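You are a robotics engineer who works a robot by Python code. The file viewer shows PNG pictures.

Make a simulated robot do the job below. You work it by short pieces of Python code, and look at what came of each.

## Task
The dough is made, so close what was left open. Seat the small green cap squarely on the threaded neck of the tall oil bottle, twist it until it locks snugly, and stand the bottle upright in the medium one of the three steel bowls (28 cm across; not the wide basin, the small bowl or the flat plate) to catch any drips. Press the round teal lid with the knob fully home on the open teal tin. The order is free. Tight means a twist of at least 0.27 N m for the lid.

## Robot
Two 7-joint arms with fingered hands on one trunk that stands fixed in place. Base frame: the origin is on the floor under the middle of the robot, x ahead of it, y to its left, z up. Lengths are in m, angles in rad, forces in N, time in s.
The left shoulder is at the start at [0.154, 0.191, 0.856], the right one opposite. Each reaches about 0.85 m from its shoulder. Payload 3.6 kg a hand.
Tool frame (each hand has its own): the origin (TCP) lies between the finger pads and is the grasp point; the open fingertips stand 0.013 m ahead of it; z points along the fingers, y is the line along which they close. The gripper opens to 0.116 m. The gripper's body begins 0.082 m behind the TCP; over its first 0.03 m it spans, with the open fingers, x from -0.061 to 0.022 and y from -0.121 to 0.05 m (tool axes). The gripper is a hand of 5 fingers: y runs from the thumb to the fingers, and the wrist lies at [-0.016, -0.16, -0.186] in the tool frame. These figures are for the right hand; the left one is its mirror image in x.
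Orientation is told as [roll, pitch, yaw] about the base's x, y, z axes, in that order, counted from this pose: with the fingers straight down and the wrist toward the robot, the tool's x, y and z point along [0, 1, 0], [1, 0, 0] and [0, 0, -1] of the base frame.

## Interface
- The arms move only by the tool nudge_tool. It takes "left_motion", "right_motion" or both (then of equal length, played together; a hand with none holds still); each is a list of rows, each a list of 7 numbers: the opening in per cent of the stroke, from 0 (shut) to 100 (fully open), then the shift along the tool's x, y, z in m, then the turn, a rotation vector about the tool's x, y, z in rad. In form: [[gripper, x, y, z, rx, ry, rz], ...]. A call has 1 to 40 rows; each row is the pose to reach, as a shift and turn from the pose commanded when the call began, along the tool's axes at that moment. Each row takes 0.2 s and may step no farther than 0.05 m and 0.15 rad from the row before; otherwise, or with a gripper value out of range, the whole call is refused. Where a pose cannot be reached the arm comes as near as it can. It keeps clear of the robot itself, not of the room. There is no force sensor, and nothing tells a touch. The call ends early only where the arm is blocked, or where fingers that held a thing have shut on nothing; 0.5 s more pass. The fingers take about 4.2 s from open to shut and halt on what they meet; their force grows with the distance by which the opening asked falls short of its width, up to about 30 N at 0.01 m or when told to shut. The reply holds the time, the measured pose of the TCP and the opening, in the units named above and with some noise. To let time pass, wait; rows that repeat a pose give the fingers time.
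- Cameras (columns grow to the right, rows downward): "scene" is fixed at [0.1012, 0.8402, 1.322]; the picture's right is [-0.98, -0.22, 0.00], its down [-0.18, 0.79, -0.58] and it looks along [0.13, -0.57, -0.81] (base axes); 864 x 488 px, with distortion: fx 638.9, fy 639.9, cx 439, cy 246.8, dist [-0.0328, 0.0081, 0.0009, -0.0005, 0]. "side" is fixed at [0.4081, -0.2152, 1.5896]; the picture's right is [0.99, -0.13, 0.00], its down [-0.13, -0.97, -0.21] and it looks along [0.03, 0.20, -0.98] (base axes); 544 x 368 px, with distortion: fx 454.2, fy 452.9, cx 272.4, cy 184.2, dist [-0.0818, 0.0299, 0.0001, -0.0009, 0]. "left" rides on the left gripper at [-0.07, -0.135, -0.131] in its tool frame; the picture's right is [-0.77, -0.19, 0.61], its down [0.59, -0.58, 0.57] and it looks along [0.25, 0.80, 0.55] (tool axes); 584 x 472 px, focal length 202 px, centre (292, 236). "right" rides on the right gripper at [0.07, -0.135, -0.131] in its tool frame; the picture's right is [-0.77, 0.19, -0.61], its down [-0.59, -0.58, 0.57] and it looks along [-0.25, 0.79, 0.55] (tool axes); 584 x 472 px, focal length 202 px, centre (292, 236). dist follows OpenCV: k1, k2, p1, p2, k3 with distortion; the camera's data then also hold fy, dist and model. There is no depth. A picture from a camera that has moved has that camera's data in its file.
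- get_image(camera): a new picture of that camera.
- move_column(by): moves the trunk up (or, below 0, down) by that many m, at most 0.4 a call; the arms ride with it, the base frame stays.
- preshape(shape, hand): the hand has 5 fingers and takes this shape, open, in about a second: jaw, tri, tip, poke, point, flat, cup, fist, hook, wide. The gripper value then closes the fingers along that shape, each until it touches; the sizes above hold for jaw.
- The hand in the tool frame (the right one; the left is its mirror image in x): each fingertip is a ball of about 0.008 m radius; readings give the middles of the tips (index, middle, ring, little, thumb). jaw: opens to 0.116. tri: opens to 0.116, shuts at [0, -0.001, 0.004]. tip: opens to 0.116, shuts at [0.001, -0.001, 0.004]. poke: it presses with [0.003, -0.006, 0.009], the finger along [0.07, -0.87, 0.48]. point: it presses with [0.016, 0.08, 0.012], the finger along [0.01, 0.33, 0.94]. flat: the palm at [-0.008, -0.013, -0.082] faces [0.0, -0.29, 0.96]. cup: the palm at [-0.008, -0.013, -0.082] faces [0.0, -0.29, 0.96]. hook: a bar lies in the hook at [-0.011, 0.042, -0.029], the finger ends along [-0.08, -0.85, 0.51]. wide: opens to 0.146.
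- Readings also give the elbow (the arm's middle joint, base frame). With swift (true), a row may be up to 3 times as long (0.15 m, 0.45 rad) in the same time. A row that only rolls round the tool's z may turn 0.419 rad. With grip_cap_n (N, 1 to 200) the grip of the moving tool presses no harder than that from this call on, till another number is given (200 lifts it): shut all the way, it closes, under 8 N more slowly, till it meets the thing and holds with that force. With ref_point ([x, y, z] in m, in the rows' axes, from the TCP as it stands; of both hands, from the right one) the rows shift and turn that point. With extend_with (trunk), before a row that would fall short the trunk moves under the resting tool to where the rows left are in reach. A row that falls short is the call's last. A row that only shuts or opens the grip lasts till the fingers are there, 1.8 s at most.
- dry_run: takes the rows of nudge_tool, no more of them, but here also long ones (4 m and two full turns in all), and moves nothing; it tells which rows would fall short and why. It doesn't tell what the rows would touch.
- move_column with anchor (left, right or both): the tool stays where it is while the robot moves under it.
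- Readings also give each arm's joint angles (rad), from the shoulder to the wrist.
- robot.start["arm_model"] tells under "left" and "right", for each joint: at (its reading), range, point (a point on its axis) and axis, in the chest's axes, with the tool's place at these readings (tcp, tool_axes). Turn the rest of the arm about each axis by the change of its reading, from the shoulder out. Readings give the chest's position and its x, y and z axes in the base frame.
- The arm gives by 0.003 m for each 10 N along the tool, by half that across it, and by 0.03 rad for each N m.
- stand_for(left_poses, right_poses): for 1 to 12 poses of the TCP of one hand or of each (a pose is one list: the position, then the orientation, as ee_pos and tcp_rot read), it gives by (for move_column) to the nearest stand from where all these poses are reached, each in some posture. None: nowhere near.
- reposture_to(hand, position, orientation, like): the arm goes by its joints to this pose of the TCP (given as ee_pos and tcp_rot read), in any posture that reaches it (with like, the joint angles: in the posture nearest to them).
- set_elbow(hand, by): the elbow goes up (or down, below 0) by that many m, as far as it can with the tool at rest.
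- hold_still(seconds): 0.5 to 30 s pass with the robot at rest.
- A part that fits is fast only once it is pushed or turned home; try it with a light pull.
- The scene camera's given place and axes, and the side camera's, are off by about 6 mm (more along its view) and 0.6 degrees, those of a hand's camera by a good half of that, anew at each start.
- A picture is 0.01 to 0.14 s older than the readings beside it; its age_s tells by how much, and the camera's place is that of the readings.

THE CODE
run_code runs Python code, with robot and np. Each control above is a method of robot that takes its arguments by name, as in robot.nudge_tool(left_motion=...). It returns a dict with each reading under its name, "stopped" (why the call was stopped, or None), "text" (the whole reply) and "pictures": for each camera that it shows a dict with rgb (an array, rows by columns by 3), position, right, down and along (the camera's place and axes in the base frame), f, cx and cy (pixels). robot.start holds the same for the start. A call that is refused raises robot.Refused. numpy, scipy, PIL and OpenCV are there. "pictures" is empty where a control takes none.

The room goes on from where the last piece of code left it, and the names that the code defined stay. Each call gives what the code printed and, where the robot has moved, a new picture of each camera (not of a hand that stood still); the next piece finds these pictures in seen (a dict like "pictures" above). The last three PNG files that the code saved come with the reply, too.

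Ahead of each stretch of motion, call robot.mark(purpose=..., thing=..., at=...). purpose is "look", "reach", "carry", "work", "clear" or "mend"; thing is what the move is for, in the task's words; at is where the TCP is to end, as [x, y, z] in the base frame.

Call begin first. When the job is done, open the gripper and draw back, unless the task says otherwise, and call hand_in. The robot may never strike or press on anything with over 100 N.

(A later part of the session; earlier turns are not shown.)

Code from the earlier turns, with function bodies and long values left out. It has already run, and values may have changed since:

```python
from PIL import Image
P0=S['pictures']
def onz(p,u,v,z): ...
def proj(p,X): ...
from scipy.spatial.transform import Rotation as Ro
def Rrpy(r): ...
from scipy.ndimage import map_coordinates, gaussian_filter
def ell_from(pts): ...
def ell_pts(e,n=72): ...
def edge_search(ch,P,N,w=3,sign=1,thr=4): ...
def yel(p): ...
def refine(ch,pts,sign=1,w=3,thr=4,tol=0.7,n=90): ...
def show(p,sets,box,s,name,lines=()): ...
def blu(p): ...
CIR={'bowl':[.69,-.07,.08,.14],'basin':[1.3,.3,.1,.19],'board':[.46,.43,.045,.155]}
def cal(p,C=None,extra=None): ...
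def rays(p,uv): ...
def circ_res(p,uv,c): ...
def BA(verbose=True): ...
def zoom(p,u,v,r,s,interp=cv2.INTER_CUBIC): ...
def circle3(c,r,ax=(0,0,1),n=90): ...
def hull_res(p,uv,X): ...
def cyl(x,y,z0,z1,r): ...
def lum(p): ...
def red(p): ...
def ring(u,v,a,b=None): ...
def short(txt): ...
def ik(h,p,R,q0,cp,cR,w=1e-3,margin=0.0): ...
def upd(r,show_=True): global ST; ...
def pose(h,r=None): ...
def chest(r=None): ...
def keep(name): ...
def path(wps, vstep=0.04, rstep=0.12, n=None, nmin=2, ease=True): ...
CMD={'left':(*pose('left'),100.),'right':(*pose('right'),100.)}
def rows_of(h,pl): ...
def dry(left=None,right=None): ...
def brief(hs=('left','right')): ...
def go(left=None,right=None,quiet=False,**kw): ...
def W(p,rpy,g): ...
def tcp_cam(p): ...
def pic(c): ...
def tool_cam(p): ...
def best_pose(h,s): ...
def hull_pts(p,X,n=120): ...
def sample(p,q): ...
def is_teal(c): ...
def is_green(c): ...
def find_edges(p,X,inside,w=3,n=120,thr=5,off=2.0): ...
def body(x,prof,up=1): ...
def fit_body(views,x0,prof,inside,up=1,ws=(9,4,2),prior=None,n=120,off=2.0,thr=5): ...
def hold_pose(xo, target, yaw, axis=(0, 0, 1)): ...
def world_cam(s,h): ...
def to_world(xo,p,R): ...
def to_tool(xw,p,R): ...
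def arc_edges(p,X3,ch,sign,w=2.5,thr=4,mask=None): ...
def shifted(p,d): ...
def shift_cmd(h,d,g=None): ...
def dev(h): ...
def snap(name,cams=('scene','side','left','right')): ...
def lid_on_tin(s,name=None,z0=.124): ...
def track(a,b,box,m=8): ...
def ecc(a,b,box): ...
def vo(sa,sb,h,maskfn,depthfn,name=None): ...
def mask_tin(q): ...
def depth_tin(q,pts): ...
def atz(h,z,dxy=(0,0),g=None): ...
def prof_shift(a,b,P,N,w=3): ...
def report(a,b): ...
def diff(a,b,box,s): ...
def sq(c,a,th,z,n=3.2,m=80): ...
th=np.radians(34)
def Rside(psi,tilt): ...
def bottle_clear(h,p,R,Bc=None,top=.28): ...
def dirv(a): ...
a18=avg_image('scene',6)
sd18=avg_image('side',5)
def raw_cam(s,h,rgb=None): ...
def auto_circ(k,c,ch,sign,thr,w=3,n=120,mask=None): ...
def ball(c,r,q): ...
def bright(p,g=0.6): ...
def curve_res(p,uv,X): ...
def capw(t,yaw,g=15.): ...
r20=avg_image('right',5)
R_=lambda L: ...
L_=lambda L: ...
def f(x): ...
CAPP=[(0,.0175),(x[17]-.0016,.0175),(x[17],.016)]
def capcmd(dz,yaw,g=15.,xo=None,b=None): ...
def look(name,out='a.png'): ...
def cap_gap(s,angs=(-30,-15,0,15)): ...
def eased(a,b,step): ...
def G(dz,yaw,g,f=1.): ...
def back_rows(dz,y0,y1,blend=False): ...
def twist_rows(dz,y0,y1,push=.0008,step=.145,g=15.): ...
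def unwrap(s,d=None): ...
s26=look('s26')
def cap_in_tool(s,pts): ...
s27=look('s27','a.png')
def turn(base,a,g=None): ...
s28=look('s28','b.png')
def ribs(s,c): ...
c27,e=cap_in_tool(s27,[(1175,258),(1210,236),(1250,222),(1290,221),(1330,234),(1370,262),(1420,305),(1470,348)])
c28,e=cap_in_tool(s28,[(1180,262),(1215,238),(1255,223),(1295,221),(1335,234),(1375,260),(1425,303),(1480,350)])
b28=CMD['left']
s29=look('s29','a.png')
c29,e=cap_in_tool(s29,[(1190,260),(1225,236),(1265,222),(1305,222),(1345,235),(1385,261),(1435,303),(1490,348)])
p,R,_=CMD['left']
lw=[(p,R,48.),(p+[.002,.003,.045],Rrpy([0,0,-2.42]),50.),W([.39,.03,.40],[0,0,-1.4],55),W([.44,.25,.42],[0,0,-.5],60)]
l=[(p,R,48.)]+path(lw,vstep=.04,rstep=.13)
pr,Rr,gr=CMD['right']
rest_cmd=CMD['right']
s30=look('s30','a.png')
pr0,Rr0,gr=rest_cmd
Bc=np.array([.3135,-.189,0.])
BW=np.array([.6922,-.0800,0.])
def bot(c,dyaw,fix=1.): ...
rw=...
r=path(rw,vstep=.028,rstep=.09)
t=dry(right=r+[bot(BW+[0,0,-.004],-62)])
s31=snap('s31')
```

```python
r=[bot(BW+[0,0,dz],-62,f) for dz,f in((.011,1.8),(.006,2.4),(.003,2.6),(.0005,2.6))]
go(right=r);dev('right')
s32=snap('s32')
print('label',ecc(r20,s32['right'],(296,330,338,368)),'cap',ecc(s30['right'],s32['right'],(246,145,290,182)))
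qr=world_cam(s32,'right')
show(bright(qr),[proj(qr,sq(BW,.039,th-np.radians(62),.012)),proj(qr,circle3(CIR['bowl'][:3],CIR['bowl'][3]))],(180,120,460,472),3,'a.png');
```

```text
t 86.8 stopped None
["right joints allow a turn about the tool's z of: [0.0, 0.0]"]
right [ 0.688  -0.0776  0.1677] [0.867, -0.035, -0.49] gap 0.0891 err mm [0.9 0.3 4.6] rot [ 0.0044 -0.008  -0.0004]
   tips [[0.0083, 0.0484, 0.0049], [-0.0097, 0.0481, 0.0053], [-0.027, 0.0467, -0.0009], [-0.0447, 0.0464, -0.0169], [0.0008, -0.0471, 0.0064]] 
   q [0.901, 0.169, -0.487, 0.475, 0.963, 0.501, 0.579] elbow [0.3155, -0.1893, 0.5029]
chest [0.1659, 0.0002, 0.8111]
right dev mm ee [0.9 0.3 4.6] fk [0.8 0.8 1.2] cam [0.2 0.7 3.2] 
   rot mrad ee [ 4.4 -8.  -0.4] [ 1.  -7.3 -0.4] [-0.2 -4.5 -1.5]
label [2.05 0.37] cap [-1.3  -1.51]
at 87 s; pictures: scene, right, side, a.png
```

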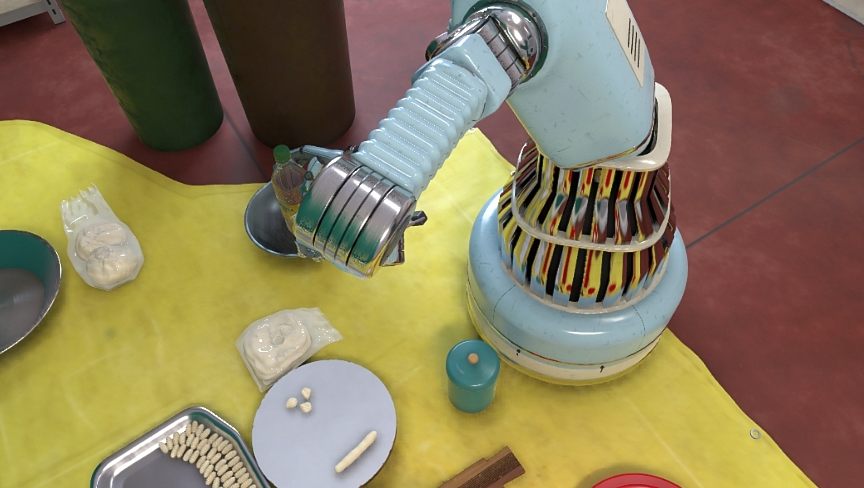

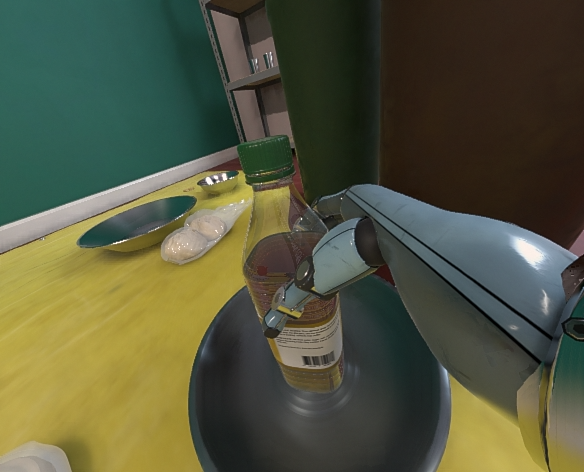

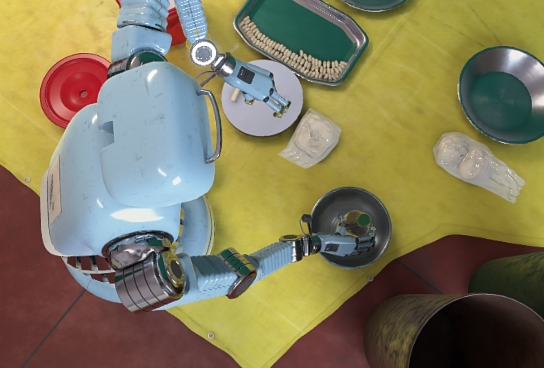

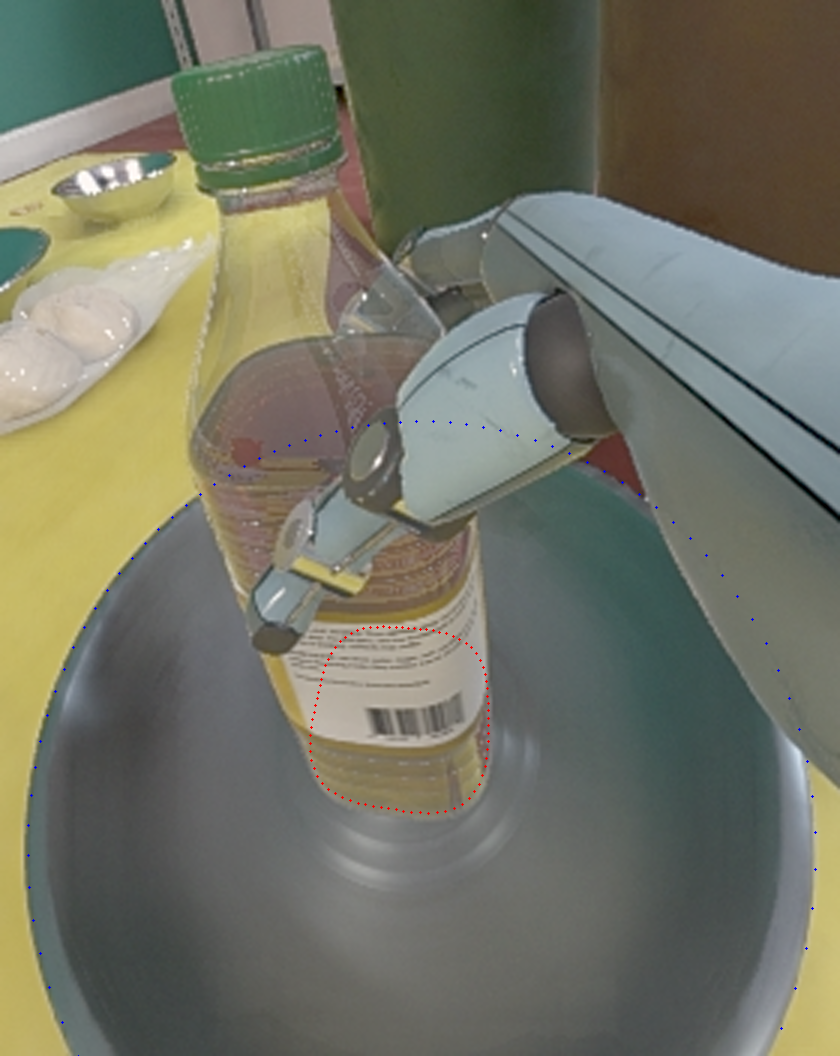

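```python
print('barrel foot',[onz(cal(s32['scene']),*uv,0)[:2] for uv in((298,152),(335,143),(354,118),(262,143))])
p,R,g=bot(BW+[0,0,.0038],-62,2.6)
rw=[(p,R,100.),(p-0.075*dirv(62)+[0,0,.028],R,100.),(np.array([.56,-.22,.30]),Rside(72,55),100.)]
r=[(p,R,g),(p,R,100.)]+path(rw,vstep=.03,rstep=.09)
print([bottle_clear('right',a,b,BW[:2],.285) for a,b,_ in r])
t=dry(right=r);print(len(r),short(t)); assert t.startswith('every')
robot.mark(purpose='clear',thing='tall oil bottle',at=[.56,-.22,.30])
go(right=r[:2])
assert ST['right_finger_gap']>.11, 'not open yet'
go(right=r[2:])
```

```text
barrel foot [array([ 0.7999, -0.3327]), array([ 0.706 , -0.3893]), array([ 0.6825, -0.5019]), array([ 0.9166, -0.3458])]
[(0.011, 13), (0.011, 13), (0.011, 13), (0.016, 13), (0.029, 13), (0.046, 13), (0.063, 13), (0.083, 13), (0.104, 13), (0.124, 13), (0.134, 13), (0.138, 13)]
12 every row is in reach
t 88.6 stopped None
["right joints allow a turn about the tool's z of: [0.0, 0.0]"]
right [ 0.6856 -0.0765  0.1646] [0.863, -0.03, -0.491] gap 0.1149 err mm [-1.5  1.4 -1.8] rot [ 0.0032 -0.0017 -0.0015]
   tips [[0.0085, 0.0658, 0.0041], [-0.0095, 0.0661, 0.0046], [-0.0271, 0.0672, -0.0019], [-0.0439, 0.0661, -0.02], [0.0002, -0.0653, 0.0041]] 
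   q [0.899, 0.168, -0.485, 0.476, 0.965, 0.497, 0.576] elbow [0.3155, -0.1893, 0.5029]
chest [0.1673, 0.0003, 0.8112]
t 90.9 stopped None
["right joints allow a turn about the tool's z of: [0.0, -0.175]"]
right [ 0.5598 -0.2185  0.298 ] [0.613, 0.004, -0.318] gap 0.1146 err mm [-0.2  1.5 -2. ] rot [ 0.0033  0.0031 -0.0038]
   tips [[0.0085, 0.0658, 0.0041], [-0.0095, 0.0661, 0.0046], [-0.0271, 0.0672, -0.0019], [-0.0439, 0.0661, -0.02], [0.0002, -0.0653, 0.0041]] 
   q [0.169, 0.209, 0.173, 1.838, 0.641, -0.494, 0.279] elbow [0.0889, -0.2584, 0.5053]
chest [0.1671, -0.0013, 0.8104]
at 91 s; pictures: scene, right, side
```

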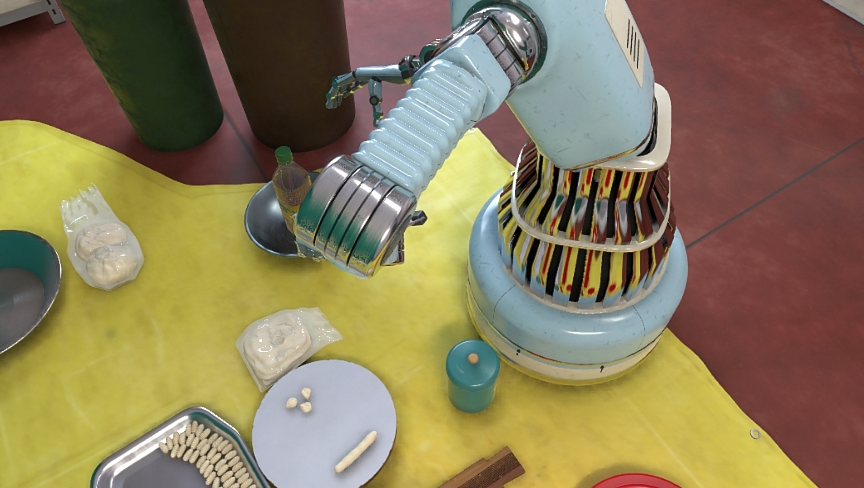

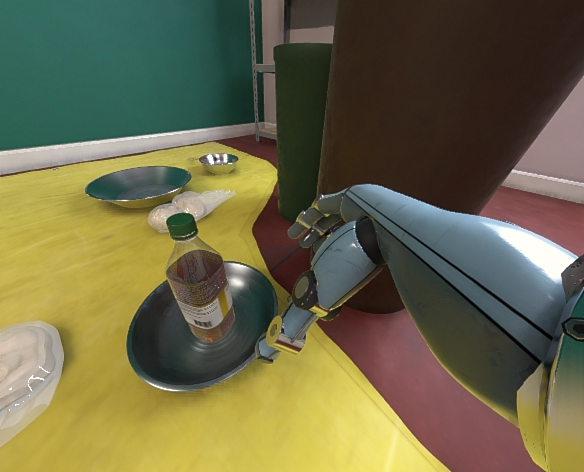

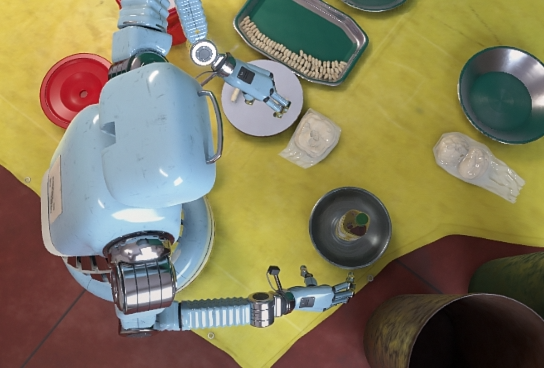

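```python
s33=snap('s33'); qr=world_cam(s33,'right'); ql=world_cam(s33,'left'); qd=cal(s33['side']); qs=cal(s33['scene'])
x,sg,Ed,m=fit_body([qr,qd,qs],[*BW[:2],.265,0,0],CAPP,is_green,ws=(5,3,2),prior=lambda x:x[3:]/.005,n=50,off=1.5); print('cap',x,m)
print('tin/lid since release',ecc(a18,s33['scene'],(440,335,506,418)))
for n,b in(('dough bits',(280,382,318,418)),('roll',(330,425,380,475)),('bag',(232,305,300,370)),('tray',(150,405,250,478))): print(n,ecc(P0['scene'],s33['scene'],b))
print('bowl',ecc(sd18,s33['side'],(304,183,336,262)))
a=show(qr,[proj(qr,sq(x[:2],.039,th-np.radians(62),z)) for z in(.014,.187)],(115,195,295,400),4,None)
b=show(ql,[],(300,70,480,275),4,None)
Image.fromarray(np.hstack([a,b])).save('a.png')
show(qs,[],(435,330,510,425),8,'b.png');
```

```text
cap [ 0.6896 -0.0789  0.265  -0.      0.0001] 0.27806154358798096
tin/lid since release [-0.05  0.02]
dough bits [-0.1   0.04]
roll [-0. -0.]
bag [-0.01  0.  ]
tray [-0.  0.]
bowl [-0.05  0.13]
at 91 s; pictures: a.png, b.png
```

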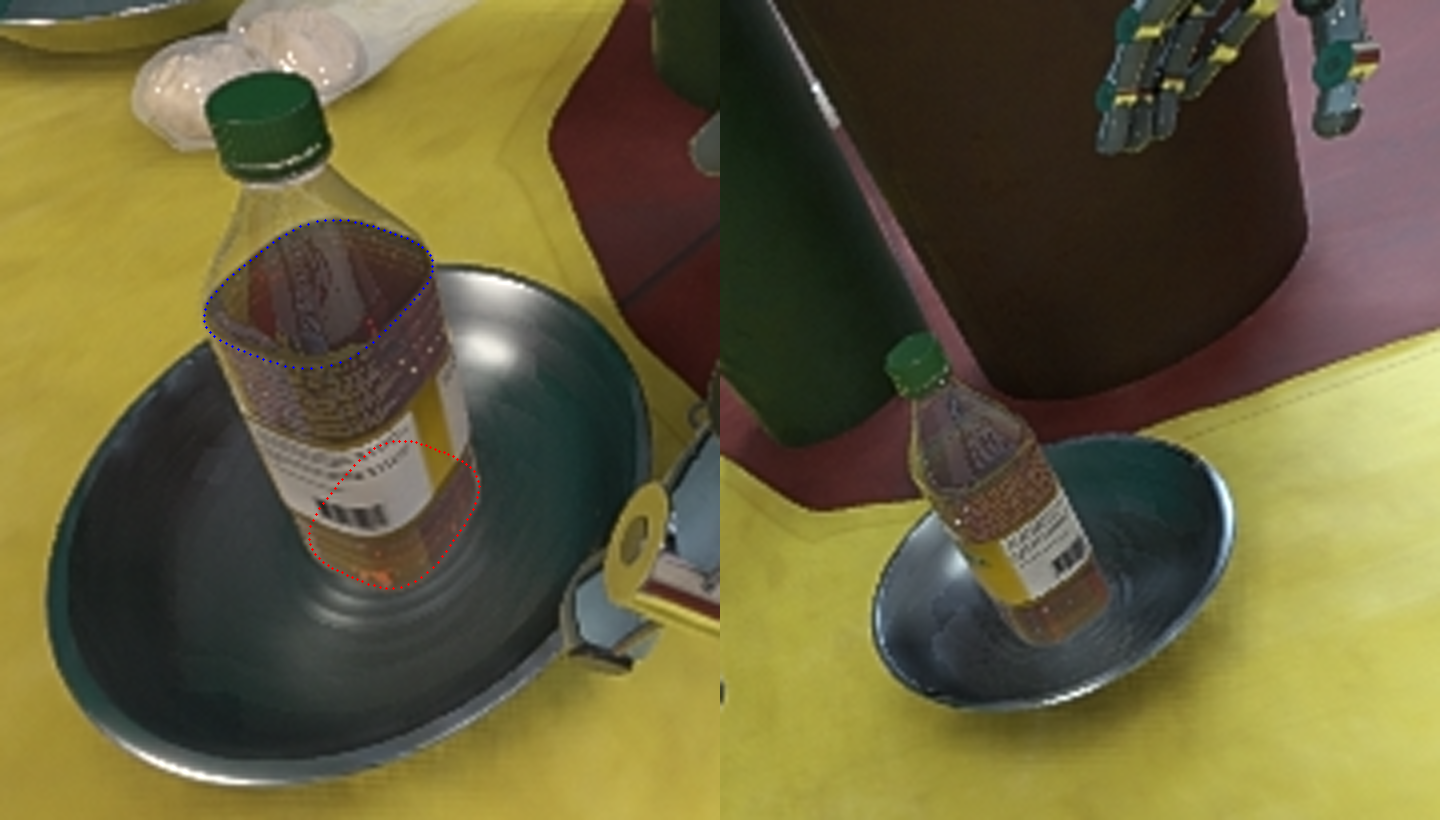

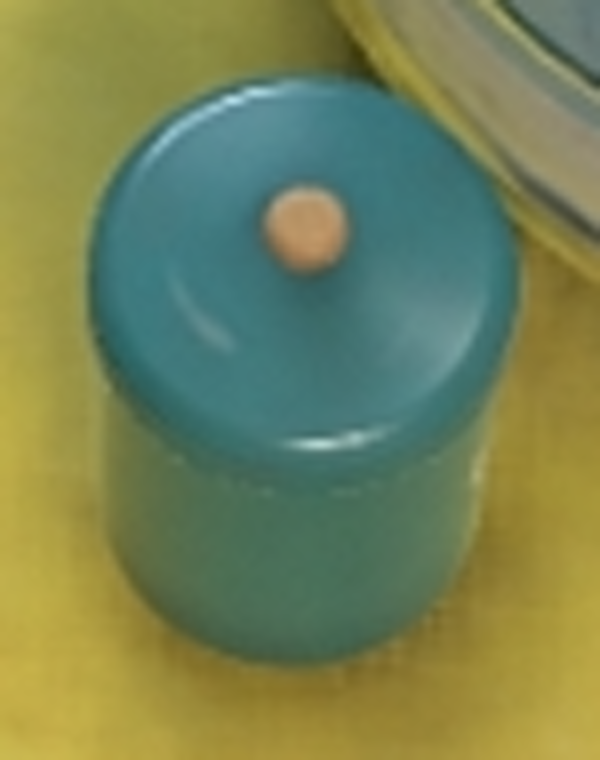

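Request:
hand_in()

```text
Handed in.
```

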